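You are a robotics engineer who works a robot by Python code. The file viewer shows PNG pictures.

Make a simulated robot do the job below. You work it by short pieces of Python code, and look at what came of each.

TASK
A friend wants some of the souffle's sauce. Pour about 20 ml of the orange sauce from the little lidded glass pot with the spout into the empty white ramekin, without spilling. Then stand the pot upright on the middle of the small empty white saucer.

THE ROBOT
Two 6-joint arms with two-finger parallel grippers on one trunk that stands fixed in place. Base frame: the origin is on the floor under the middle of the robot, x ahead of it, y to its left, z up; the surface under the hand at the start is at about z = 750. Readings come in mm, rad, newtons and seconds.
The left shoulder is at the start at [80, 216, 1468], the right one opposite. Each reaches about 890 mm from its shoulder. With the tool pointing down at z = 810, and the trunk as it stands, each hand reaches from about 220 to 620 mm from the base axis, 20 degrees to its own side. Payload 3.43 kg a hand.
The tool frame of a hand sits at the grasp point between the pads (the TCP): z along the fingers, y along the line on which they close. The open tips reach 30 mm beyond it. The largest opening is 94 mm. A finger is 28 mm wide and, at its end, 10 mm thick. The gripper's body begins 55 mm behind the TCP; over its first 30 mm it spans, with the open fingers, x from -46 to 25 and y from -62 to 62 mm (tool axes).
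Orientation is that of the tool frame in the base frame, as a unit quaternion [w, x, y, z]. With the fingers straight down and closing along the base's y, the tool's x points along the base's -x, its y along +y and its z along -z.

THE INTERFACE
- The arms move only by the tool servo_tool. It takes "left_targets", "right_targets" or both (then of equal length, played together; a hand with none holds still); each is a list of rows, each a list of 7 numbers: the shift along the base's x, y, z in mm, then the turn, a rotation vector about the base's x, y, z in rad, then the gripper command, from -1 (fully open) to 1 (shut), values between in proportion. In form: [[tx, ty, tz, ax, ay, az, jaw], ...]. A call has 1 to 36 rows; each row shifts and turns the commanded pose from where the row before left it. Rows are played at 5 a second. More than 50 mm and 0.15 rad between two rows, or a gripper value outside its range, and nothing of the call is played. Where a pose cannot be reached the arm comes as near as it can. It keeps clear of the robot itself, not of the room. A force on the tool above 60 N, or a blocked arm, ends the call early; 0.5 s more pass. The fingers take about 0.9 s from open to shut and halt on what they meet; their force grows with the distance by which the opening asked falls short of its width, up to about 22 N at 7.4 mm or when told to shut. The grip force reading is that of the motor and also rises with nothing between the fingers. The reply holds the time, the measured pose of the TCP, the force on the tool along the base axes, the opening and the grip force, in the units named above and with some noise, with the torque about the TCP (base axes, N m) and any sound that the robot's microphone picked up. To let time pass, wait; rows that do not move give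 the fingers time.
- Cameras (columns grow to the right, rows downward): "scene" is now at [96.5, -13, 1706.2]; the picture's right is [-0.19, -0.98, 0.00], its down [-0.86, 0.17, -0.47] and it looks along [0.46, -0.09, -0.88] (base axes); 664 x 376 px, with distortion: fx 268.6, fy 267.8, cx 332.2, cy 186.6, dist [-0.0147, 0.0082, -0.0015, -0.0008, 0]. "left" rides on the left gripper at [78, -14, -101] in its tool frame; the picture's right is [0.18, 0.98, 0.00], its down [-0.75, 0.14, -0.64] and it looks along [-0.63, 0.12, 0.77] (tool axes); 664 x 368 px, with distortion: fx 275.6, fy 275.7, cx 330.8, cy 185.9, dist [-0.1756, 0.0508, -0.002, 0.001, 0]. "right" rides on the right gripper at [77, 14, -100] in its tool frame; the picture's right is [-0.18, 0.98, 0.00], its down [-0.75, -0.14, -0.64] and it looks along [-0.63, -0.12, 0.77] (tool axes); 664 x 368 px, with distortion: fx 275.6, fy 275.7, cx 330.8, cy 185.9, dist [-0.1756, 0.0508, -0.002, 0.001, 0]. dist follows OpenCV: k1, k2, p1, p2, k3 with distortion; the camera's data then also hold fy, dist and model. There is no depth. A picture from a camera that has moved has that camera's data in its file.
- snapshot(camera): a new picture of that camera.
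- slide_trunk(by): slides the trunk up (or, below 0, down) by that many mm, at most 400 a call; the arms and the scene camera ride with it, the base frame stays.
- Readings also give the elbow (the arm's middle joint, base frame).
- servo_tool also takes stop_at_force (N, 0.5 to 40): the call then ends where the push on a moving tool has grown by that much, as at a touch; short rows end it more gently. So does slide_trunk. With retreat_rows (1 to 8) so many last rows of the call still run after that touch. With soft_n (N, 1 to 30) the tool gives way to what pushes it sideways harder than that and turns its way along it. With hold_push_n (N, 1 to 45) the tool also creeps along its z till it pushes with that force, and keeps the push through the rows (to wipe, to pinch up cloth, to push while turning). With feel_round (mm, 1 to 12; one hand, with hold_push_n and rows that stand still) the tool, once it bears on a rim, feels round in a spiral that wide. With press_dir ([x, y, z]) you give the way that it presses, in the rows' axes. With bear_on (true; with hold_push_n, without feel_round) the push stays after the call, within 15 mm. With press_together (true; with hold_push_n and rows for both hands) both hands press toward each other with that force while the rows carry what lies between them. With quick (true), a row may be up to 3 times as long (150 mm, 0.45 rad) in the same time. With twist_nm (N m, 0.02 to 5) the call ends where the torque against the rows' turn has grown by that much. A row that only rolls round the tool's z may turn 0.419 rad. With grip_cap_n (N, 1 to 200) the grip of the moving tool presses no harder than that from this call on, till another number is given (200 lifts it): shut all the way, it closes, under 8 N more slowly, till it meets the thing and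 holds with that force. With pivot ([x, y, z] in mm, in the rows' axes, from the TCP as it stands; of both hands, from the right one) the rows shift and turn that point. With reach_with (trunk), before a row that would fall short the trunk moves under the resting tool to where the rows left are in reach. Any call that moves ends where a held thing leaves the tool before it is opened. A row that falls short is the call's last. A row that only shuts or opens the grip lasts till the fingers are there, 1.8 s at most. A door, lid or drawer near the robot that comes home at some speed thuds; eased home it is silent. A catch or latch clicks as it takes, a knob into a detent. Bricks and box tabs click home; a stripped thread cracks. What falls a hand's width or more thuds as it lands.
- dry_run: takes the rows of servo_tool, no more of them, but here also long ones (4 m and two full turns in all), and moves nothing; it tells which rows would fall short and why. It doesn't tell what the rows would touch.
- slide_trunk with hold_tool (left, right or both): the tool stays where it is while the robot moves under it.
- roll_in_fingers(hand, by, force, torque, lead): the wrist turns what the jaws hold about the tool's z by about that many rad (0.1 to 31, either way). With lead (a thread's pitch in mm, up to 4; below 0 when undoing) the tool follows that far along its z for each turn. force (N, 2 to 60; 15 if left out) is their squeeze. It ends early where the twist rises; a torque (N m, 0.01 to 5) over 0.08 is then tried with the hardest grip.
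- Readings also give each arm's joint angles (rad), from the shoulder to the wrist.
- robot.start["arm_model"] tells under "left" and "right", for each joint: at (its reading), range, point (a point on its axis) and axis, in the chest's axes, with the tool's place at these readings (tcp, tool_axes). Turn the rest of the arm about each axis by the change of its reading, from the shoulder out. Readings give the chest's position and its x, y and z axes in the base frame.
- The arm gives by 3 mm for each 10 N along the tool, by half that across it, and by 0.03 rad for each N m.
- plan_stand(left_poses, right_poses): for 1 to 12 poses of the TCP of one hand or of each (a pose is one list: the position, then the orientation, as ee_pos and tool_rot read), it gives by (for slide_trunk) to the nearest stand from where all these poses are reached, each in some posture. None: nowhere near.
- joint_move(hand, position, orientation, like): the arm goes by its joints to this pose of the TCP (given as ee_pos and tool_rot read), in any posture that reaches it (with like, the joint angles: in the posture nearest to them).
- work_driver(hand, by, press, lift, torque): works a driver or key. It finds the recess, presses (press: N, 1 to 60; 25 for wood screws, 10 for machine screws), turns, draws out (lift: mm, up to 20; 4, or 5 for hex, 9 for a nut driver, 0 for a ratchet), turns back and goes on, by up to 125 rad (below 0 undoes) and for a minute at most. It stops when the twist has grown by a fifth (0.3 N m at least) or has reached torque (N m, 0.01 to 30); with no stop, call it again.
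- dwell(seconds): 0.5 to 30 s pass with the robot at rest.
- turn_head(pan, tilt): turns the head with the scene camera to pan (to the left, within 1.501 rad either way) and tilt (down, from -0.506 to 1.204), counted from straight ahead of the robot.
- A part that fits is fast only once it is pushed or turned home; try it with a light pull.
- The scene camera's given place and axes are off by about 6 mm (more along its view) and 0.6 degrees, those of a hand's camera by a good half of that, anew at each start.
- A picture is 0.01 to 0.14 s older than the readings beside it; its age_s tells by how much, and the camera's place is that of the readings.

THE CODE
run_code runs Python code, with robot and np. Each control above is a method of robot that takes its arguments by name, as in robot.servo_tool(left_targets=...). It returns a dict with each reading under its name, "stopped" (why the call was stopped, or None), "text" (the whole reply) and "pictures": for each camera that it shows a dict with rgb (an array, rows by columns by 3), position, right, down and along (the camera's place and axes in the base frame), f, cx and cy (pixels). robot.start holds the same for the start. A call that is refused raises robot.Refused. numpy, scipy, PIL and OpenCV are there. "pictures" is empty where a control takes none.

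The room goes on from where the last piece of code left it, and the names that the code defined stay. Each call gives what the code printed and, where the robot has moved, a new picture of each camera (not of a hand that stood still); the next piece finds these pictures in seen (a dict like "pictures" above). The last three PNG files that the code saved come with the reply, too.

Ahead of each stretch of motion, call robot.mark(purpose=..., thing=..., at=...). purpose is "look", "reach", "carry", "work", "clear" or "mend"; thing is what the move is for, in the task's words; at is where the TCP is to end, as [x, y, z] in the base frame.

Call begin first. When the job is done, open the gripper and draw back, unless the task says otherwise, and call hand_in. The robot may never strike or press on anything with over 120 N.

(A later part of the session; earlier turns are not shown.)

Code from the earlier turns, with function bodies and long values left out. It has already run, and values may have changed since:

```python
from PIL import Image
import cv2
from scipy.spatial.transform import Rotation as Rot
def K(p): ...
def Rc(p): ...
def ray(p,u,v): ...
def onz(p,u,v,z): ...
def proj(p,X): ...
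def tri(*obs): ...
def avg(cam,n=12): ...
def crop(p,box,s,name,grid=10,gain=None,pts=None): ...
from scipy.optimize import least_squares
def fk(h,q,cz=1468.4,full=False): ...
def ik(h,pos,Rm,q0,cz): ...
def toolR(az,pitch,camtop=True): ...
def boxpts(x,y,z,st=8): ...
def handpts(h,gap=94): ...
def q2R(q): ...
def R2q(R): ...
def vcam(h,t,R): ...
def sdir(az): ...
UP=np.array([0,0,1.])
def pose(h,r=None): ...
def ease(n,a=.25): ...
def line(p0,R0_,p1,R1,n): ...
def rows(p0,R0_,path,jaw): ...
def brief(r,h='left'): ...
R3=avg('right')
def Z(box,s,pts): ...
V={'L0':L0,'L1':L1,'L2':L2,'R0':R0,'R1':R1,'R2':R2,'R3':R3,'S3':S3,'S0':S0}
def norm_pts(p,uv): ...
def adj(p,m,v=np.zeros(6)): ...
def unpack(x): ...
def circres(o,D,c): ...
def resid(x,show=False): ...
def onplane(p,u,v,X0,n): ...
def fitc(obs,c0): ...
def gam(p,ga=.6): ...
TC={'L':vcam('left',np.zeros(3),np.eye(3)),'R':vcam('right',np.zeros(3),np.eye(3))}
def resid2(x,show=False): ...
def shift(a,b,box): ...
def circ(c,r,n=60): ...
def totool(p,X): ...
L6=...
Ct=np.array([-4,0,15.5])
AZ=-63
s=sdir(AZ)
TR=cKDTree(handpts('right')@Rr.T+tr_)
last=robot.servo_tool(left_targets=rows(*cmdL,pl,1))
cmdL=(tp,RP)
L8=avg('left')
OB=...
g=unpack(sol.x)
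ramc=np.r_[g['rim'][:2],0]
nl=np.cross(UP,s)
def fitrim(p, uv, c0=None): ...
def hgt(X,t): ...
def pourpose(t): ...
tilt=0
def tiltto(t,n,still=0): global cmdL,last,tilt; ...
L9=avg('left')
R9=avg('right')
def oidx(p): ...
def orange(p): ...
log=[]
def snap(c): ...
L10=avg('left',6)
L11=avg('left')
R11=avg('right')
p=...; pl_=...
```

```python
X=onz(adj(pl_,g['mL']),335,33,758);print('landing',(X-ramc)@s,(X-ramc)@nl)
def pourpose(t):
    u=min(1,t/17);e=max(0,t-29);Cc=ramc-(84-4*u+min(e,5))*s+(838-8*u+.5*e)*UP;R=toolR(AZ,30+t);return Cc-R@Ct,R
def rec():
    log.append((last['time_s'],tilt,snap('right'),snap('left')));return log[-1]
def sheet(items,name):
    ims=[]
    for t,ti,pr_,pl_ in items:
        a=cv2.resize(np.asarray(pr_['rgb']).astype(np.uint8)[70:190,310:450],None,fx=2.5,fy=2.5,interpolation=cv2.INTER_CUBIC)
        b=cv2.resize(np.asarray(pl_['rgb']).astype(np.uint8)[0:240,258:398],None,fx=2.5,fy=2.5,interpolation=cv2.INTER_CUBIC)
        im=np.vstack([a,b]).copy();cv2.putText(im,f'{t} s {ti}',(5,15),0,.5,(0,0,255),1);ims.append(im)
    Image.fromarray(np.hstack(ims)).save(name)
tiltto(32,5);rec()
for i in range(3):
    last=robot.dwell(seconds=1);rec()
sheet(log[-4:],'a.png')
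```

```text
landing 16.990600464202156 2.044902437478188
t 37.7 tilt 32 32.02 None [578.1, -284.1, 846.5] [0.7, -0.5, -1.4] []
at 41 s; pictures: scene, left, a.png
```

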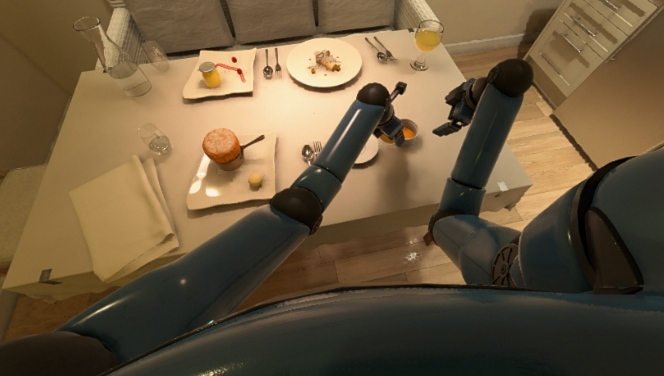

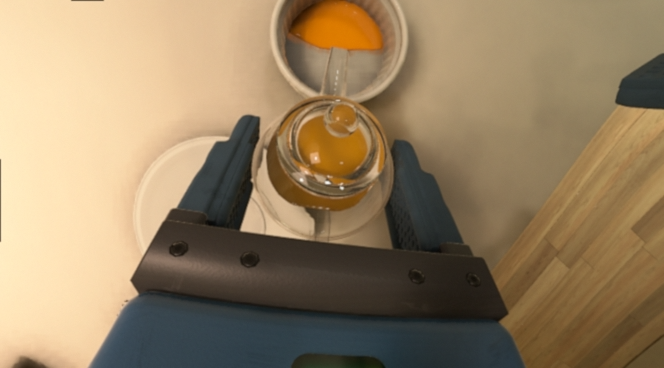

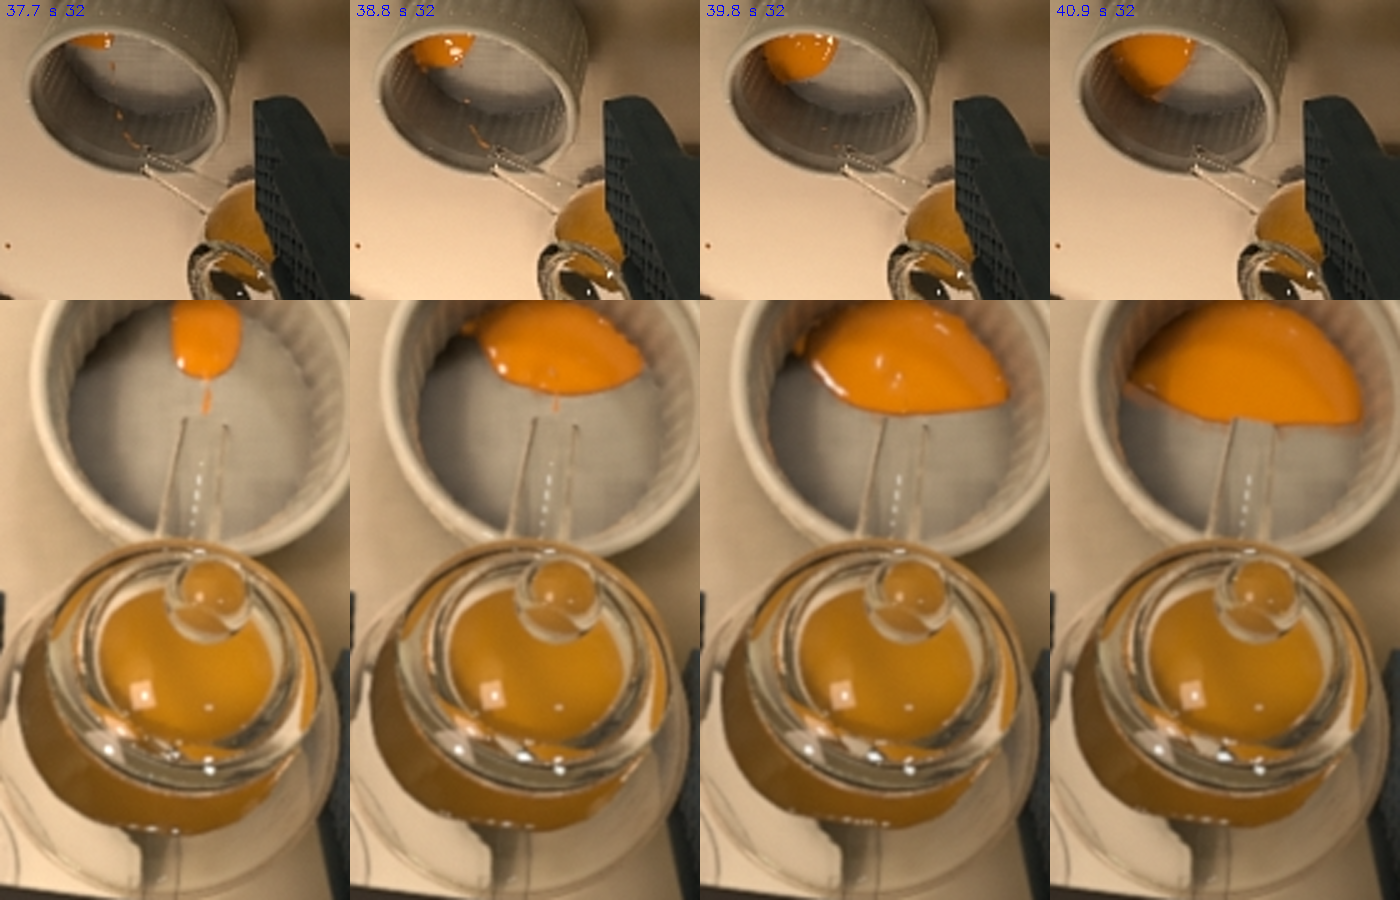

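```python
L12=avg('left',8);R12=avg('right',8)
crop(R12,(305,40,445,200),7,'b.png',gain=.5)
crop(L12,(220,0,460,250),4.5,'a.png',gain=.5,grid=20)
from scipy.ndimage import map_coordinates as mc
def potedge(p,angs=np.arange(20,200,5),c=(322,165)):
    a=np.asarray(p['rgb'],np.float32);B=cv2.GaussianBlur(a[...,2]/(a[...,0]+5),(0,0),.5);out=[]
    for an in np.radians(angs):
        rr=np.arange(80,30,-.1);u=c[0]+rr*np.cos(an);v=c[1]+rr*np.sin(an);b=mc(B,[v,u],order=1)
        i=np.argmax(b<.36);out.append((u[i],v[i],rr[i]))
    return np.array(out)
A=[40,50,60,70,110,120,130,140,150,160,170,180]
for t,ti,p in [(0,0,L8),(0,17,L9),(0,21,L10)]+[(x[0],x[1],x[3]) for x in log]+[(99,32,L12)]:
    print(t,ti,potedge(p,A)[:,2].round(1))
```

```text
0 0 [65.2 67.7 68.6 69.2 66.7 64.3 65.5 62.3 61.1 61.7 58.9 56. ]
0 17 [59.9 60.3 60.6 61.5 60.6 60.7 60.7 60.6 60.  58.6 57.1 56.9]
0 21 [58.7 58.3 58.3 58.4 58.4 58.2 58.  57.6 57.9 57.5 56.5 55.8]
28.8 22 [58.5 58.1 57.9 58.  55.3 57.8 57.5 57.4 57.7 57.2 56.5 72.4]
29.7 23 [58.4 57.7 57.8 57.5 54.1 56.7 56.8 56.7 57.1 56.9 55.9 56.3]
30.6 24 [58.6 57.9 57.9 57.7 54.6 57.  56.9 56.8 57.2 57.  56.1 56.2]
31.4 25 [58.1 57.  57.1 56.8 53.6 55.  55.7 55.7 56.1 56.4 55.9 56. ]
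32.4 26 [56.9 56.3 56.1 55.8 53.5 54.7 55.5 55.6 56.1 56.5 56.  52.7]
33.3 27 [56.5 56.  55.6 55.  51.9 53.  53.9 54.6 54.9 55.7 55.3 55.4]
34.1 28 [56.6 55.9 55.4 54.9 52.1 53.4 54.6 55.  55.6 56.1 55.9 54.6]
34.8 29 [56.8 55.9 55.5 54.9 52.  53.  54.  54.7 55.2 55.8 55.2 55.8]
37.7 32 [53.8 52.4 51.8 50.6 47.7 49.1 50.5 52.1 53.  54.1 54.8 53. ]
38.8 32 [52.3 51.4 50.9 49.6 46.7 46.9 49.7 50.9 52.3 53.3 54.1 55. ]
39.8 32 [51.5 51.7 50.2 48.8 46.  46.4 48.8 50.4 51.9 53.  53.9 54.2]
40.9 32 [51.3 51.4 49.9 48.5 45.9 46.  48.5 50.2 51.7 52.8 53.7 54.1]
99 32 [51.3 51.4 49.9 48.4 45.7 46.1 48.4 50.2 51.7 52.8 53.7 54. ]
at 41 s; pictures: b.png, a.png
```

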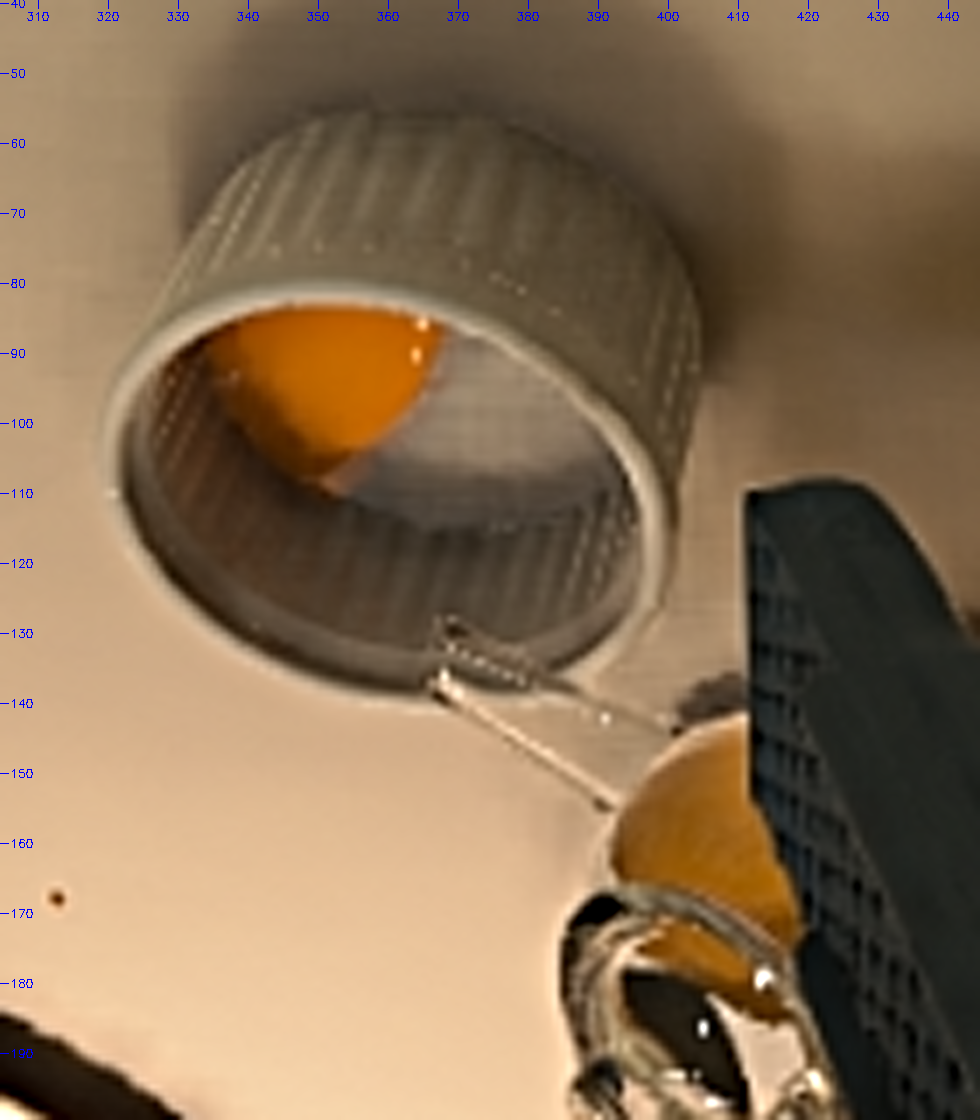

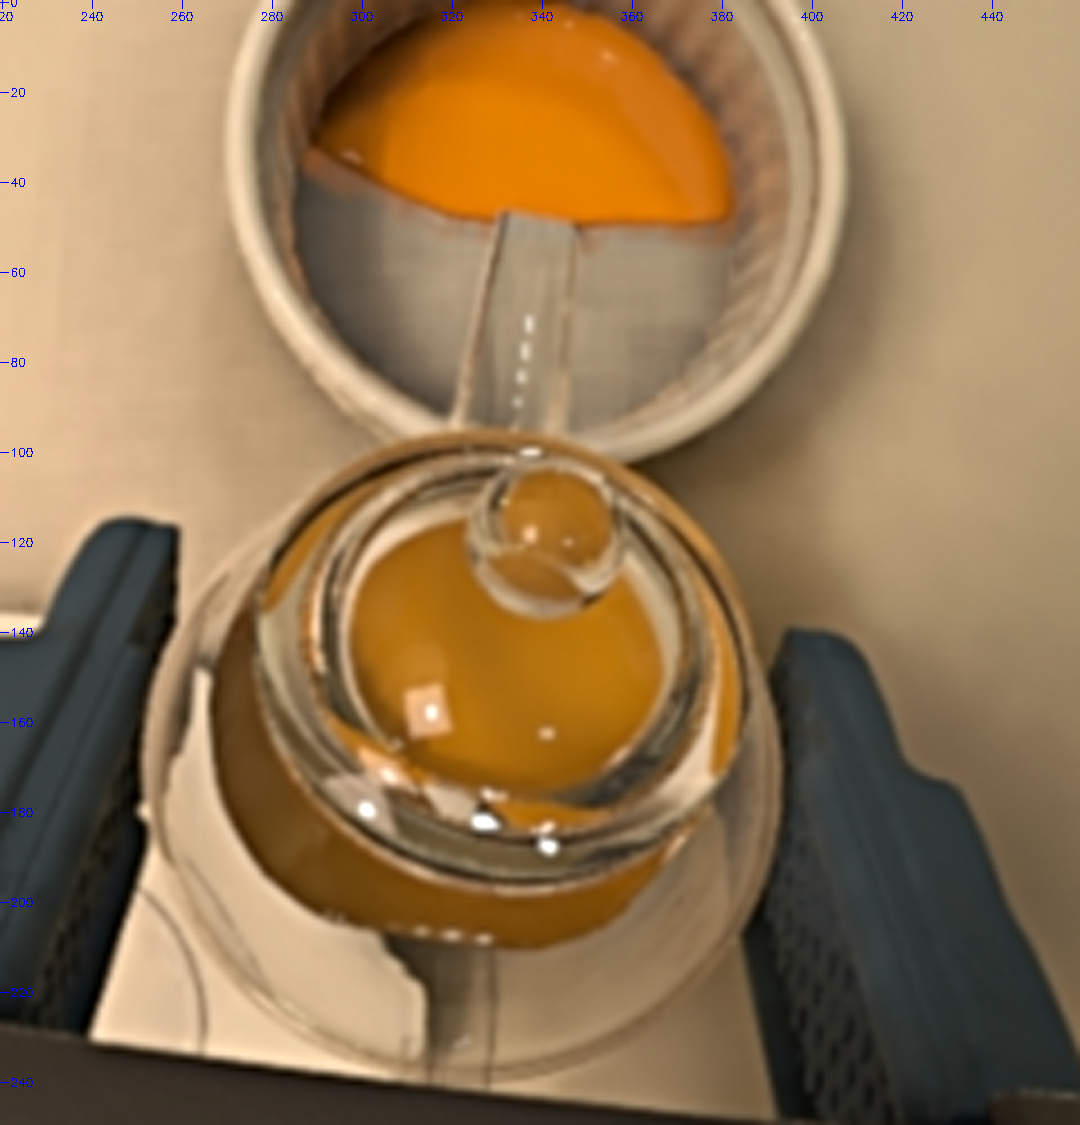

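```python
V['L6']=L6
OB+=[('L6','lid',Z((220,30),5,[(275,560),(300,460),(390,378),(530,340),(660,370),(770,460),(833,600),(815,715),(730,808),(590,845),(440,812),(325,720)])),
('L6','body',Z((220,30),5,[(153,700),(178,580),(245,470),(180,830),(260,950),(380,1035),(520,1062),(670,1025),(790,930),(858,810),(872,710),(855,600)])),
('L6','liq',Z((220,30),5,[(207,730),(222,650),(260,593),(225,835),(300,942),(400,1003),(570,1020),(670,985),(760,905),(795,830)])),
('L6','knob',Z((220,30),5,[(602,468)])),('L6','tl',Z((220,30),5,[(559,90)])),('L6','tr',Z((220,30),5,[(642,103)]))]
NP=[norm_pts(V[v],uv) for v,k,uv in OB]
G={k:list(v) for k,v in g.items()};G['vL6']=[0]*6
sol=least_squares(resid2,np.concatenate([np.array(v,float) for v in G.values()]),x_scale='jac');g=unpack(sol.x)
W={v:adj(V[v],g['m'+v[0]],g['v'+v]) for v in V};TL=adj(TC['L'],g['mL'])
for k in ('pot','body','liq','lid','tl','tr','rim'):print(k,g[k])
C=np.r_[g['pot'],g['body'][0]];print(totool(W['L6'],C))
B=np.array([sdir(-50.2),np.cross(UP,sdir(-50.2)),UP])
PC=dict(W['L6']);PC['position']=B@(W['L6']['position']-C);PC['right'],PC['down'],PC['along']=Rc(W['L6'])@B.T;print(PC['position'])
A=[40,50,60,70,120,130,140,150,160,170]
import matplotlib;matplotlib.use('Agg')
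```

```text
pot [531.342 206.009]
body [782.043  36.624  32.07 ]
liq [772.969  32.326]
lid [810.409  24.077]
tl [577.505 158.216 801.42 ]
tr [569.835 152.739 802.3  ]
rim [ 617.348 -360.237  793.698   42.257]
[-3.749  0.098 14.547]
[-57.171  12.474 130.381]
Traceback (most recent call last):
  File "code33", line 16, in <module>
    import matplotlib;matplotlib.use('Agg')
    ^^^^^^^^^^^^^^^^^
ModuleNotFoundError: No module named 'matplotlib'
at 41 s; pictures: none, as the robot has not moved
```

```python
from scipy.optimize import brentq
def prof(par,z):
    a,c,n,z0=par[:4];return a*np.clip(1-np.abs((z-z0)/c)**n,1e-6,None)**(1/n)
def vol(par,t,h):
    z=np.linspace(par[4],25,400);r=prof(par,z);t=np.radians(max(t,.05));x=np.clip((z*np.cos(t)-h)/np.sin(t)/r,-1,1)
    return np.trapezoid(r*r*(np.arccos(x)-x*np.sqrt(1-x*x)),z)/1000
def lev(par,t,v): return brentq(lambda h:vol(par,t,h)-v,-40,10)
def refr(o,D,th):
    # thin spherical shell: the ray is turned about the centre
    O=np.tile(o,(len(D),1))
    if th==0:return O,D
    ax=np.cross(O,D);b=np.linalg.norm(ax,axis=1);R1=35.;R2=R1-th;b2=np.minimum(b,R2-.3)
    dl=(np.arcsin(b2/R2)-np.arcsin(b2/R1))-(np.arcsin(b2/1.5/R2)-np.arcsin(b2/1.5/R1))
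    Rr=Rot.from_rotvec(-ax/b[:,None]*dl[:,None]);return Rr.apply(O),Rr.apply(D)
def outres(par,t,h,uv,th):
    D=norm_pts(PC,uv)@Rc(PC);D/=np.linalg.norm(D,axis=1)[:,None];O,D=refr(PC['position'],D,th)
    X=O+D*((h-hgt(O,t))/hgt(D,t))[:,None]
    return np.maximum(np.hypot(X[:,0],X[:,1])-prof(par,X[:,2]),(par[4]-X[:,2])*1.8),X
CAL=[(0,potedge(L8,[40,50,60,70,140,150,160,170])[:,:2]),(16.8,potedge(L9,A)[:,:2]),(21.3,potedge(L10,A)[:,:2]),(25.2,potedge(L11,A)[:,:2]),(27.7,potedge(log[6][3],A)[:,:2])]
cur=np.vstack([potedge(L12,A)[:,:2],Z((220,0),4.5,[(420,940),(480,947),(530,950)])])
for th in (0,1.8):
  for h0 in (-8.3,-9.1,-10):
    def f(x):
        par=x[:5];v0=vol(par,0,h0);o=[outres(par,t,lev(par,t,v0),uv,th)[0]/.4 for t,uv in CAL]
        o.append(outres(par,32,x[5],cur,th)[0]/.4);o.append([(par[0]-34.6)/.7,(par[2]-2)/.3,par[3]/1.5,(par[4]+23.5)/2]);return np.concatenate(o)
    r_=least_squares(f,[34.6,29,2,0,-23,-11.5],diff_step=1e-3);par=r_.x[:5];v0=vol(par,0,h0)
    print(th,h0,r_.x,round(r_.cost,1),'V0',round(v0,1),'onset lev',round(lev(par,28.3,v0),2),'poured',round(v0-vol(par,32,r_.x[5]),1))
```

```text
0 -8.3 [ 32.702  26.57    2.206   0.905 -21.658 -10.571] 93.9 V0 30.5 onset lev -8.67 poured 5.0
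0 -9.1 [ 33.133  28.285   2.166   1.405 -22.106 -11.228] 103.7 V0 30.0 onset lev -9.48 poured 4.6
0 -10 [ 33.309  28.57    2.155   0.855 -23.005 -12.094] 116.3 V0 29.9 onset lev -10.33 poured 4.7
1.8 -8.3 [ 33.944  28.31    2.024   1.038 -21.334 -10.412] 129.1 V0 32.0 onset lev -8.81 poured 4.3
1.8 -9.1 [ 33.343  26.95    2.221   0.328 -21.998 -11.069] 144.7 V0 31.2 onset lev -9.44 poured 4.4
1.8 -10 [ 34.214  28.239   2.096   0.123 -23.194 -12.128] 155.0 V0 32.1 onset lev -10.38 poured 4.8
at 41 s; pictures: none, as the robot has not moved
```

```python
print(robot.dry_run(left_targets=rows(*cmdL,[pourpose(t) for t in (36,40,44,48,50)],1))['text'])
print([round(TR.query(handpts('left',73)@R.T+p)[0].min()) for p,R in [pourpose(t) for t in (36,40,44,48,50)]])
robot.mark(purpose='work',thing='pour the orange sauce into the white ramekin',at=[float(x) for x in pourpose(39)[0]])
tiltto(39,14);rec()
for i in range(3):
    last=robot.dwell(seconds=1);rec()
sheet(log[-4:],'a.png')
for x in log[-4:]:print(x[0],potedge(x[3],A)[:,2].round(1))
```

```text
every row is in reach
[53, 49, 45, 41, 39]
t 43.7 tilt 39 38.86 None [577.1, -282.6, 851.2] [-0.7, 0.8, -0.9] []
43.7 [46.7 43.8 40.2 80.  33.2 35.3 41.  45.5 48.5 50.1]
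44.8 [80.  80.  80.  80.  80.  33.9 37.6 44.  47.2 48.9]
45.8 [80.  80.  80.  80.  80.  32.8 35.9 42.2 46.  48.1]
46.9 [80.  80.  80.  80.  80.  80.  35.3 40.9 45.6 47.8]
at 47 s; pictures: scene, left, a.png
```

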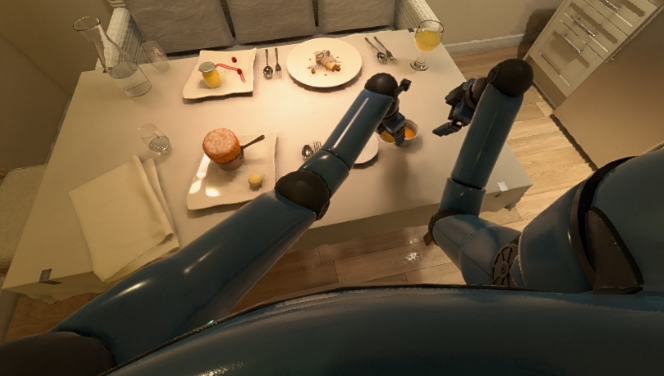

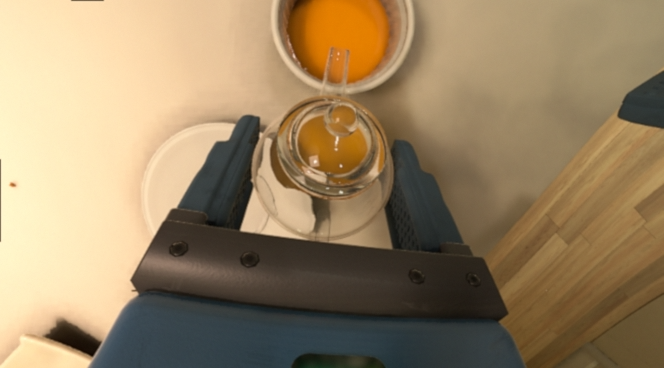

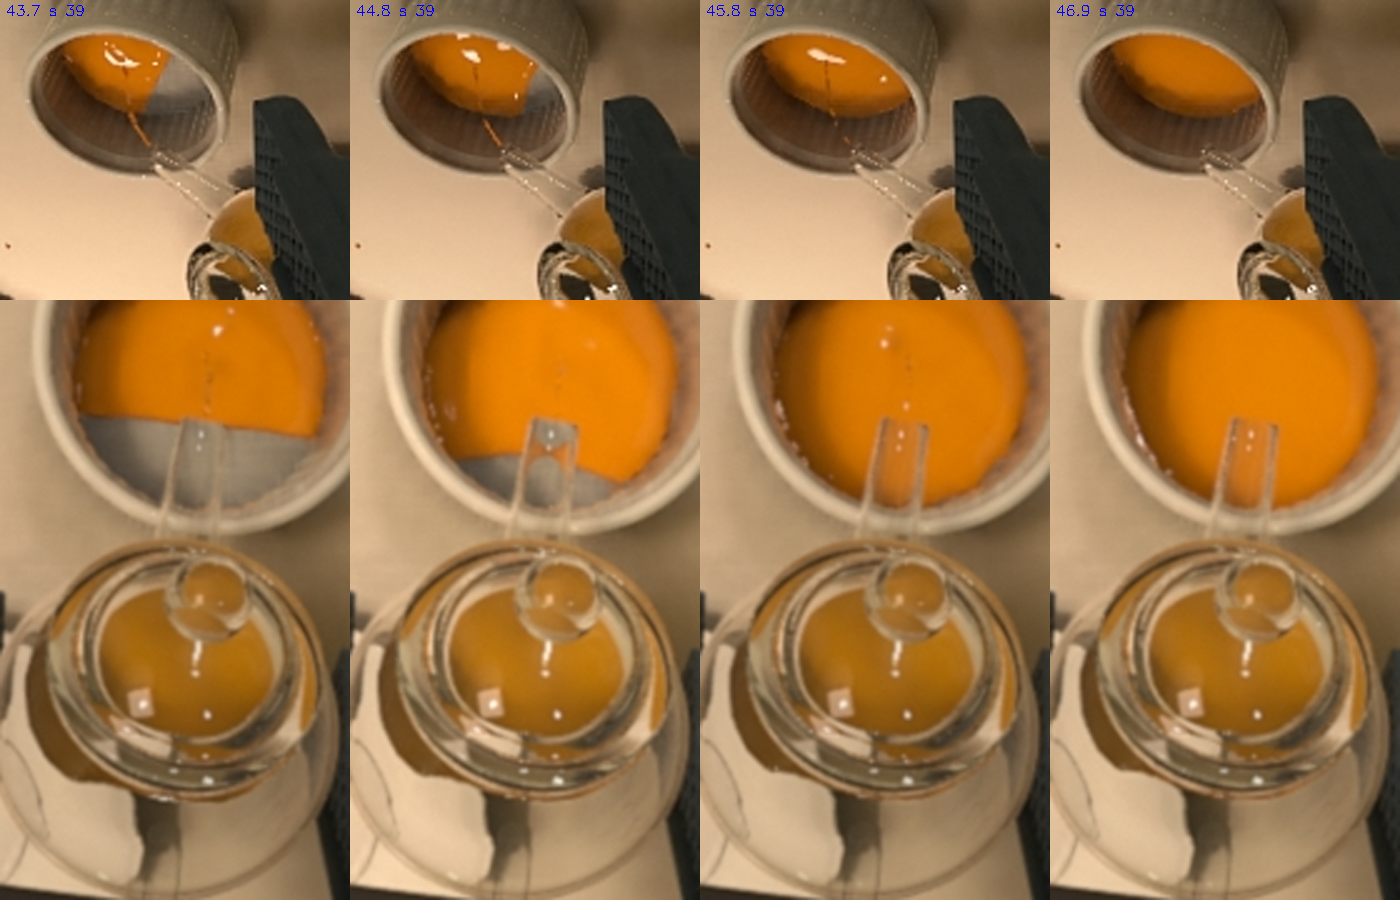

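```python
L13=avg('left',10);R13=avg('right',12)
crop(R13,(315,70,405,145),12,'b.png',gain=0)
crop(L13,(240,0,420,220),5,'a.png',gain=.5,grid=20)
crop(R11,(315,70,405,145),12,'c.png',gain=1)
def reg(p):
    A_=np.asarray(R3['rgb'],np.float32).mean(2);B_=np.asarray(p['rgb'],np.float32).mean(2)
    m=np.zeros(A_.shape,np.uint8);cv2.polylines(m,[proj(W['R3'],circ(g['rim'][:3],43.5)[[*range(42,60),*range(0,5)]]).round().astype(np.int32)],False,1,6)
    return cv2.findTransformECC(A_,B_,np.eye(2,3,dtype=np.float32),cv2.MOTION_TRANSLATION,(3,200,1e-7),m,3)[1][:,2]
def wall(p,r=37.3,angs=np.arange(-40,100,1.),zs=np.arange(748,772,.1)):
    d=reg(p);a,z=np.meshgrid(np.radians(angs),zs);X=np.c_[g['rim'][0]+r*np.cos(a.ravel()),g['rim'][1]+r*np.sin(a.ravel()),z.ravel()]
    uv=proj(W['R3'],X)+d;return np.stack([mc(np.asarray(p['rgb'],float)[...,c],[uv[:,1],uv[:,0]],order=3).reshape(a.shape) for c in range(3)],-1),zs,d
from scipy.ndimage import gaussian_filter1d as gf
def edges(p,ch):
    w,zs,d=wall(p);o=[]
    for i in range(0,140,14):
        b=w[:,i:i+14].mean(1)@np.array(ch);gr=-gf(b,6,order=1);gr[zs<755.5]=0;gr[zs>768]=0;o.append(zs[np.argmax(gr)])
    return np.array(o),d
for nm,p in (('R3',R3),('R9',R9),('R11',R11),('R12',R12),('R13',R13)):print(nm,*edges(p,[1,1,1]))
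for nm,p in (('R12',R12),('R13',R13)):print(nm,'R-B',*edges(p,[1,0,-1]))
cur2=potedge(L13,[140,145,150,155,160,165,170,175,180])[:,:2]
def potfit(extra):
  for th in (0,1.8):
    for h0 in (-8.3,-9.1):
      def f(x):
        par=x[:5];v0=vol(par,0,h0);o=[outres(par,t,lev(par,t,v0),uv,th)[0]/.4 for t,uv in CAL]
        o+=[outres(par,t,x[5+i],uv,th)[0]/.4 for i,(t,uv) in enumerate(extra)];o.append([(par[0]-34.6)/.7,(par[2]-2)/.3,par[3]/1.5,(par[4]+23.5)/2]);return np.concatenate(o)
      r_=least_squares(f,[34,28,2.1,.5,-22]+[-9.5-.47*(t-28.3) for t,uv in extra],diff_step=1e-3);par=r_.x[:5];v0=vol(par,0,h0)
      print(th,h0,r_.x,round(r_.cost,1),'V0',round(v0,1),'poured',[round(v0-vol(par,t,r_.x[5+i]),1) for i,(t,uv) in enumerate(extra)])
  return r_.x
xx=potfit([(32,cur),(38.9,cur2)])
```

```text
R3 [755.5 755.5 755.5 755.5 757.2 756.7 756.8 758.5 755.5 756. ] [ 0. -0.]
R9 [755.5 756.8 756.3 756.1 756.8 756.5 757.4 757.  759.1 759.4] [0.026 0.297]
R11 [755.5 756.4 756.4 756.1 757.2 756.9 757.6 757.2 759.4 756.1] [-0.124  0.12 ]
R12 [755.5 760.3 759.7 759.4 757.3 756.7 757.8 758.  758.7 756.2] [-0.022  0.255]
R13 [755.5 760.8 759.7 759.7 759.7 759.9 759.8 759.6 760.6 761.5] [-0.045  0.268]
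R12 R-B [759.3 760.2 759.4 759.  758.  755.5 755.5 755.5 755.5 755.5] [-0.022  0.255]
R13 R-B [759.6 755.5 759.5 759.3 759.6 759.7 759.8 759.5 760.3 760.7] [-0.045  0.268]
0 -8.3 [ 32.927  27.425   2.089   0.866 -21.324 -10.478 -14.055] 96.5 V0 30.2 poured [np.float64(4.6), np.float64(12.3)]
0 -9.1 [ 32.762  26.802   2.248   0.715 -21.499 -10.76  -14.377] 109.5 V0 29.0 poured [np.float64(3.4), np.float64(11.2)]
1.8 -8.3 [ 33.799  27.814   2.056   0.79  -21.625 -10.611 -14.249] 129.2 V0 32.3 poured [np.float64(4.9), np.float64(13.1)]
1.8 -9.1 [ 33.989  28.238   2.203   1.519 -21.97  -11.038 -14.703] 143.6 V0 31.6 poured [np.float64(4.0), np.float64(12.2)]
at 47 s; pictures: b.png, a.png, c.png
```

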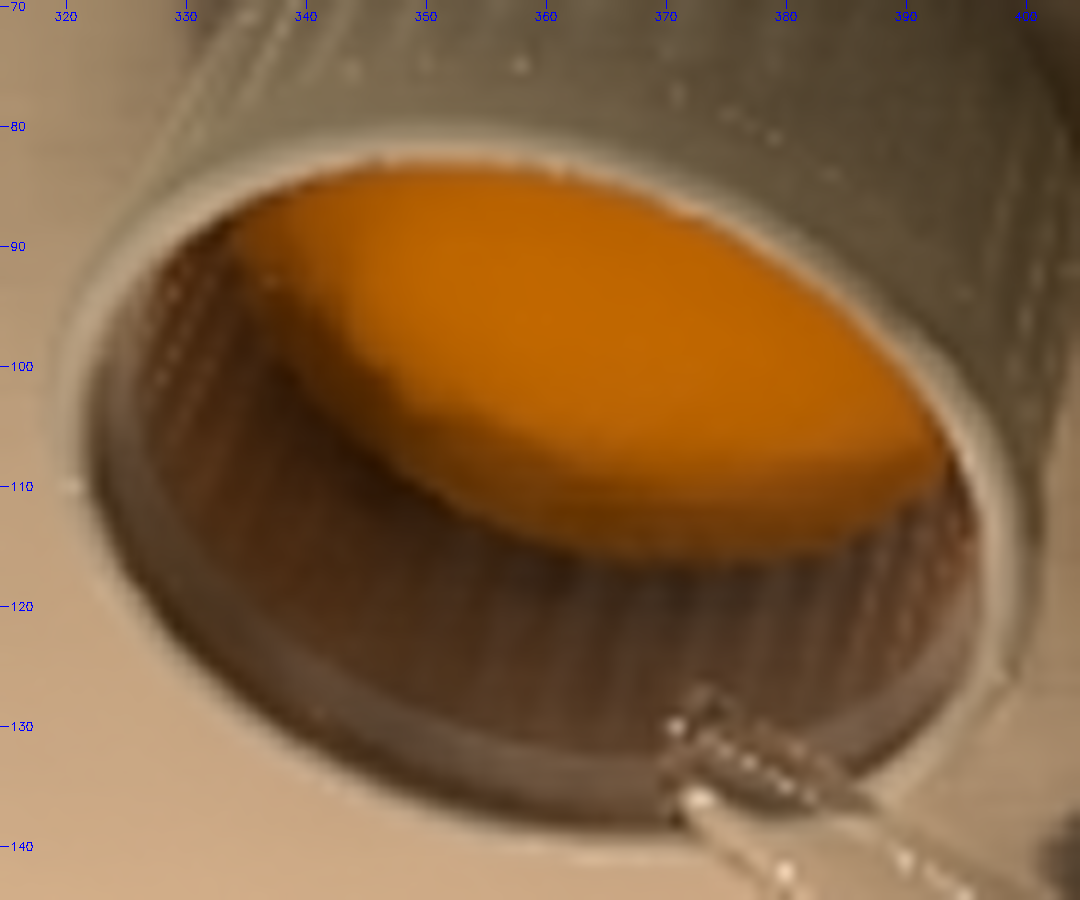

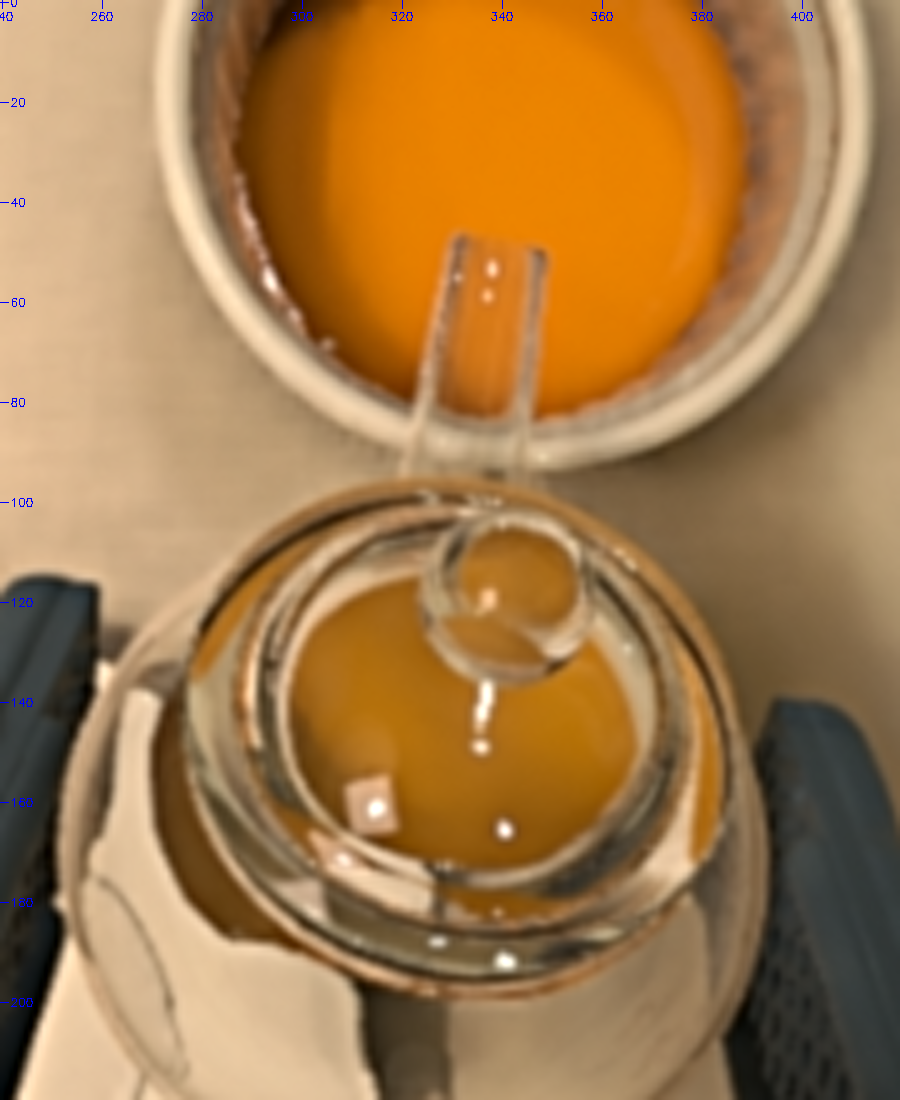

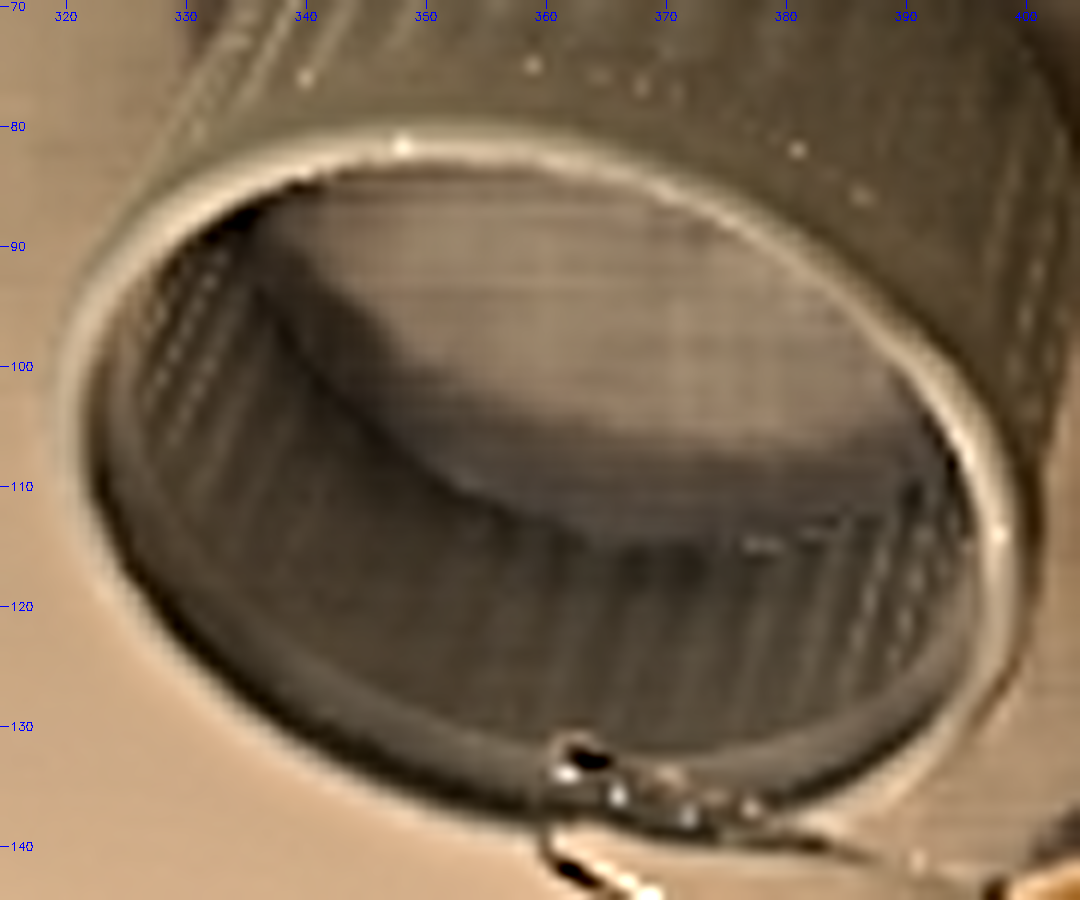

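```python
def pourpose(t):
    u=min(1,t/17);e=max(0,t-29);Cc=ramc-(84-4*u+min(e,5)-.4*max(0,t-39))*s+(838-8*u+.5*e+.2*max(0,t-39))*UP;R=toolR(AZ,30+t);return Cc-R@Ct,R
robot.mark(purpose='work',thing='pour the orange sauce into the white ramekin',at=[float(x) for x in pourpose(46.5)[0]])
tiltto(46.5,14);rec()
for i in range(4):
    last=robot.dwell(seconds=1);rec()
sheet([log[-5]]+log[-3:],'a.png')
L14=avg('left',10);R14=avg('right',12)
for nm,p in (('R13',R13),('R14',R14)):print(nm,*edges(p,[1,1,1]),'\n  R-B',*edges(p,[1,0,-1]))
crop(R14,(315,70,405,145),12,'b.png',gain=0)
crop(L14,(240,0,420,220),5,'c.png',gain=.5,grid=20)
```

```text
t 50.4 tilt 46.5 46.5 None [578.6, -286.3, 856.9] [0.4, -0.6, -1.8] []
R13 [755.5 760.8 759.7 759.7 759.7 759.9 759.8 759.6 760.6 761.5] [-0.045  0.268] 
  R-B [759.6 755.5 759.5 759.3 759.6 759.7 759.8 759.5 760.3 760.7] [-0.045  0.268]
R14 [755.5 755.5 760.7 760.7 760.8 761.1 761.4 761.4 760.3 760.5] [-0.021  0.292] 
  R-B [761.  755.5 760.7 760.9 761.2 760.9 760.9 760.9 761.4 761.8] [-0.021  0.292]
at 55 s; pictures: scene, left, a.png, b.png, c.png
```

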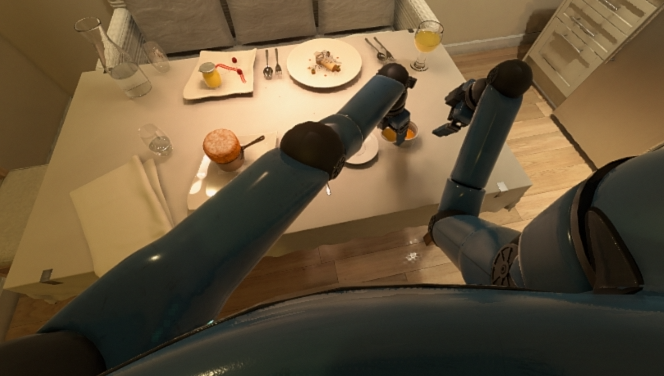

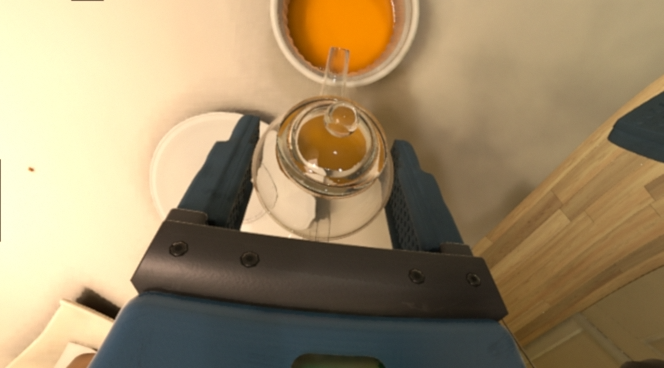

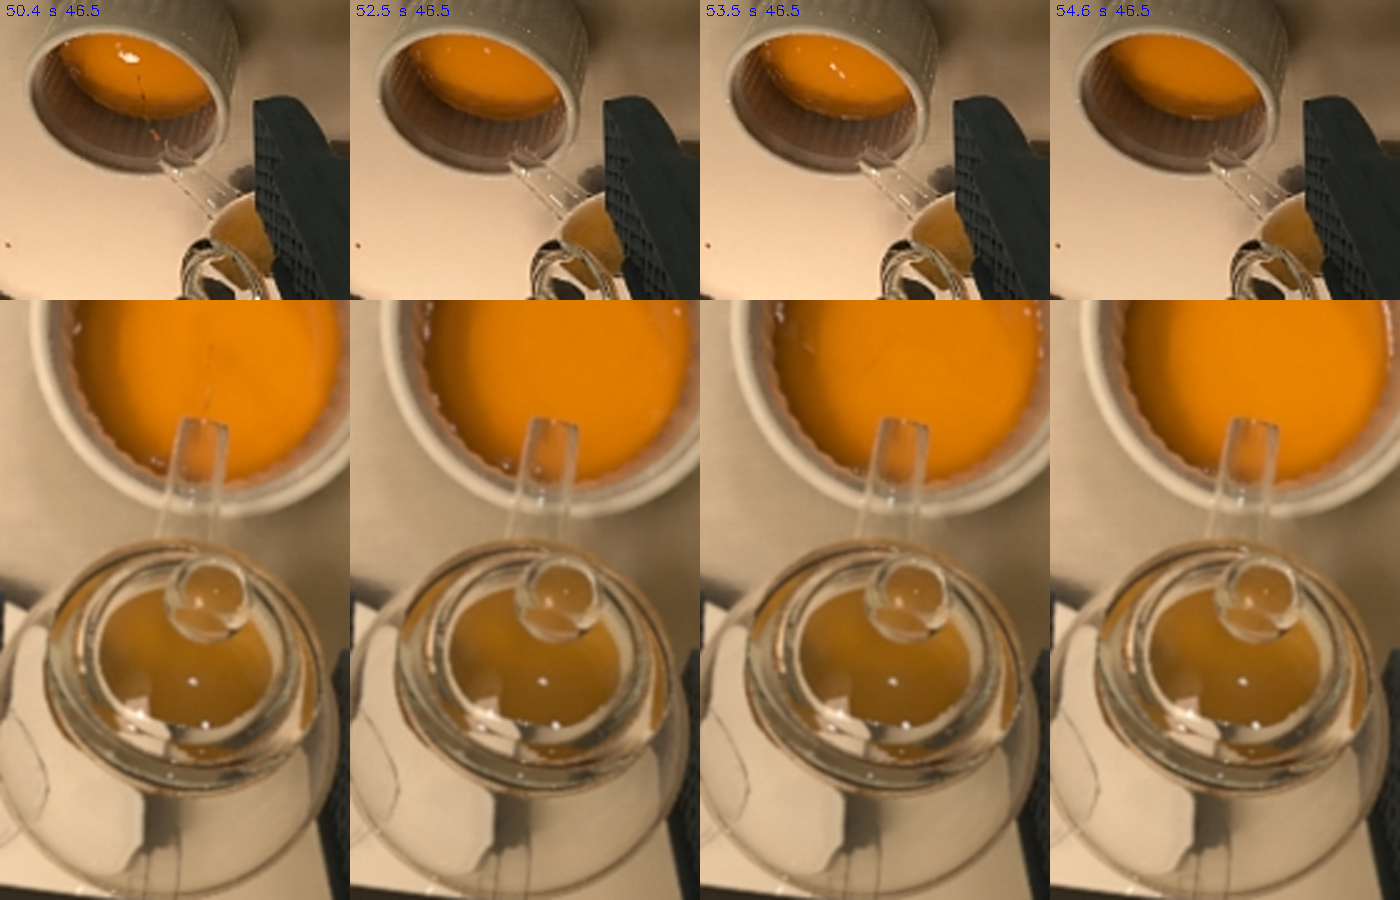

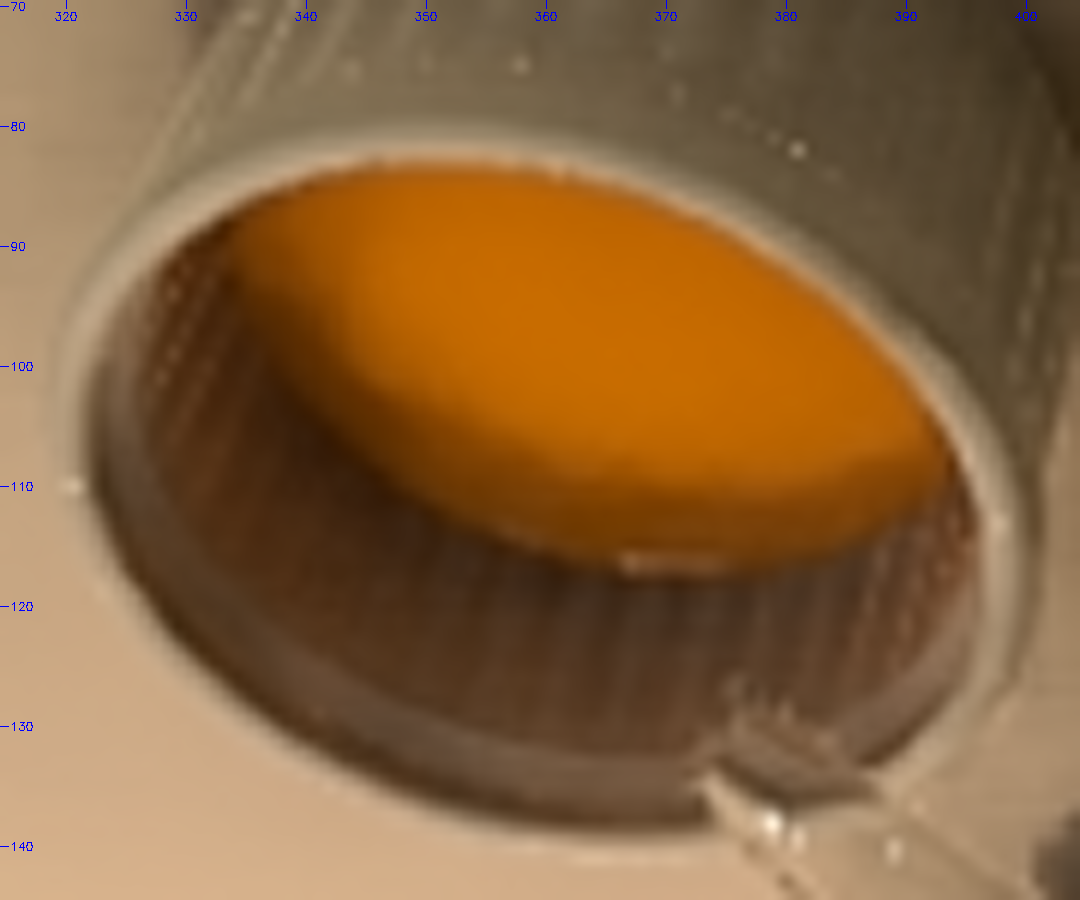

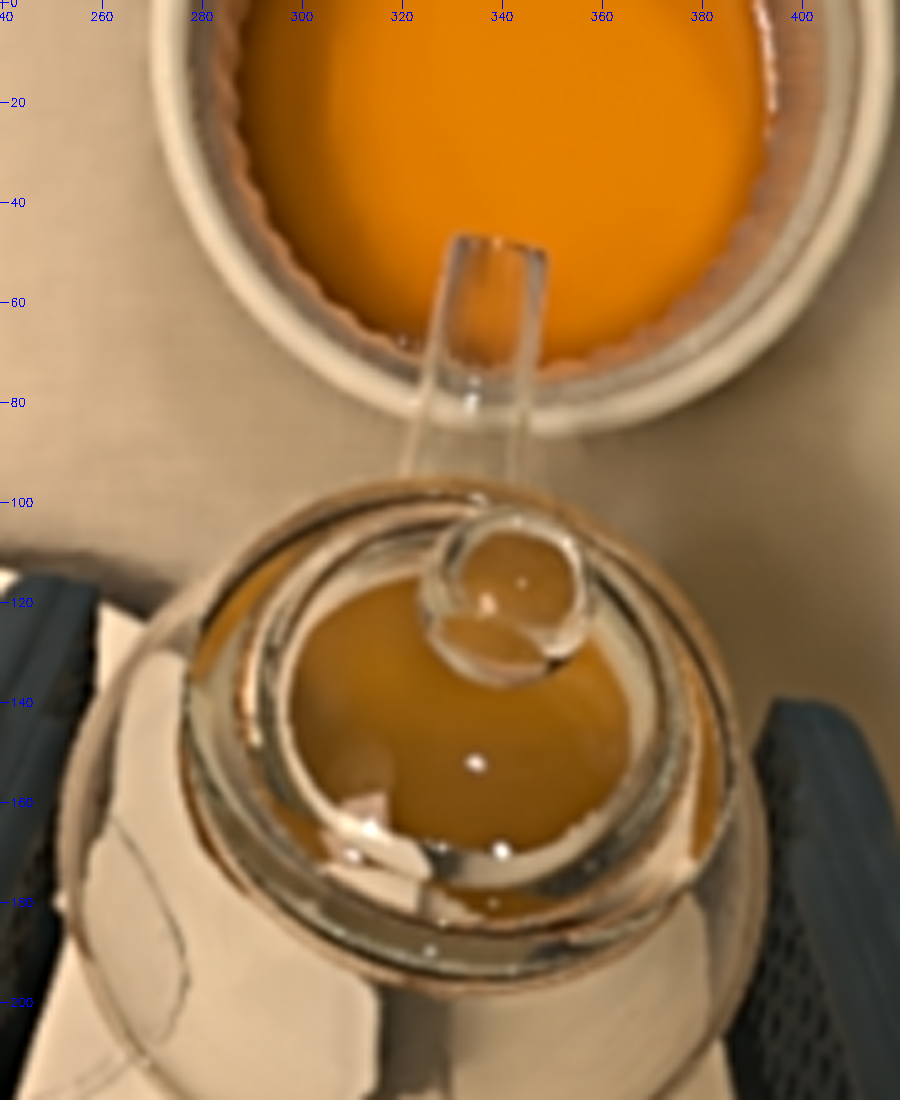

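```python
robot.mark(purpose='work',thing='pour the orange sauce into the white ramekin',at=[float(x) for x in pourpose(48.5)[0]])
tiltto(48.5,4);rec()
last=robot.dwell(seconds=3.5);rec()
L15=avg('left',10);R15=avg('right',12)
for nm,p in (('R14',R14),('R15',R15)):print(nm,*edges(p,[1,1,1]),'\n  R-B',*edges(p,[1,0,-1]))
par=xx[:5];v0=vol(par,0,-9.1)
hs=np.linalg.lstsq(np.array([[np.cos(a),-np.sin(a)] for a in np.radians([28.3,32,38.9])]),np.array([lev(par,28.3,v0),xx[5],xx[6]]),rcond=None)[0];print(hs)
print([(t,round(v0-vol(par,t,hgt(np.array([hs[1],0,hs[0]]),t)),1)) for t in (32,38.9,46.5,48.5,50)])
sheet(log[-2:],'a.png')
```

```text
t 56.0 tilt 48.5 47.27 None [576.8, -284.1, 858.5] [0.0, 0.1, -2.2] []
R14 [755.5 755.5 760.7 760.7 760.8 761.1 761.4 761.4 760.3 760.5] [-0.021  0.292] 
  R-B [761.  755.5 760.7 760.9 761.2 760.9 760.9 760.9 761.4 761.8] [-0.021  0.292]
R15 [755.5 755.5 760.6 760.9 761.  761.2 761.4 761.4 760.3 760.9] [-0.013  0.292] 
  R-B [761.3 755.5 760.7 760.9 761.3 761.1 761.  761.1 761.5 762. ] [-0.013  0.292]
[ 5.603 30.229]
[(32, np.float64(4.6)), (38.9, np.float64(12.1)), (46.5, np.float64(17.8)), (48.5, np.float64(19.1)), (50, np.float64(19.9))]
at 59 s; pictures: scene, a.png
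```

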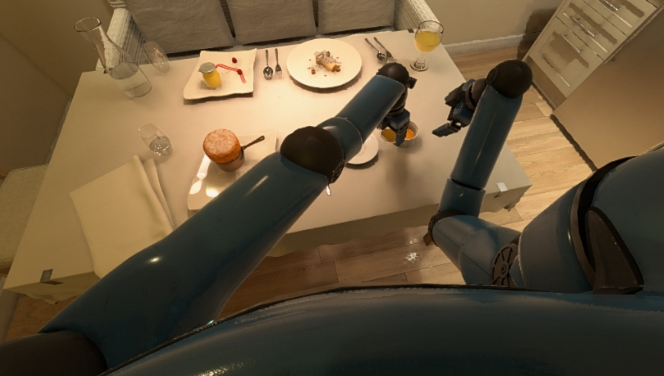

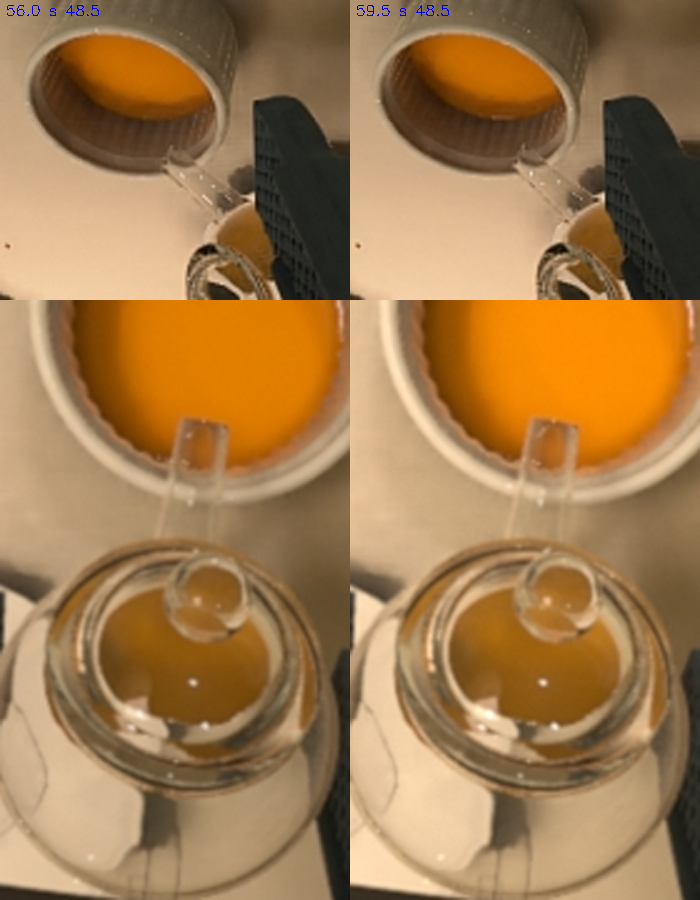

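```python
brief(last);R=pose('left')[1];print(np.degrees(np.arcsin(-R[2,2]))-30,cmdL[0])
for t in (46.5,48.5,50):print(ik('left',*pourpose(t),last['left_joint angles'],last['chest position'][2]))
print(robot.dry_run(left_targets=rows(*cmdL,[pourpose(t) for t in (49,50,50.5)],1))['text'])
```

```text
t 59.5 stopped None {'ee_pos': [576.9, -284.1, 858.6], 'tool_rot': [0.057, 0.847, -0.519, 0.095], 'contact_force': [-0.4, 0.3, 0.4], 'mean force': [-0.1, -0.18, -0.71], 'wrist_torque': [-0.02, 0.0, -0.01], 'finger_gap': 72.4, 'finger_force': 13.3, 'joint angles': [-0.768, 1.189, 0.0, 0.269, 0.073, -1.246, 2.794], 'elbow': [333.7, -28.4, 1130.5]} [0.6, -0.7, 1232.7]
47.27239510994558 [ 580.915 -288.641  857.636]
(array([-0.766,  1.207,  0.   ,  0.218,  0.082, -1.194,  2.787]), np.float64(2.625995941698999))
(array([-0.77 ,  1.211,  0.   ,  0.218,  0.068, -1.214,  2.796]), np.float64(7.674518439313119))
(array([-0.773,  1.215,  0.   ,  0.218,  0.058, -1.229,  2.802]), np.float64(11.493245587851208))
every row is in reach
at 59 s; pictures: scene
```

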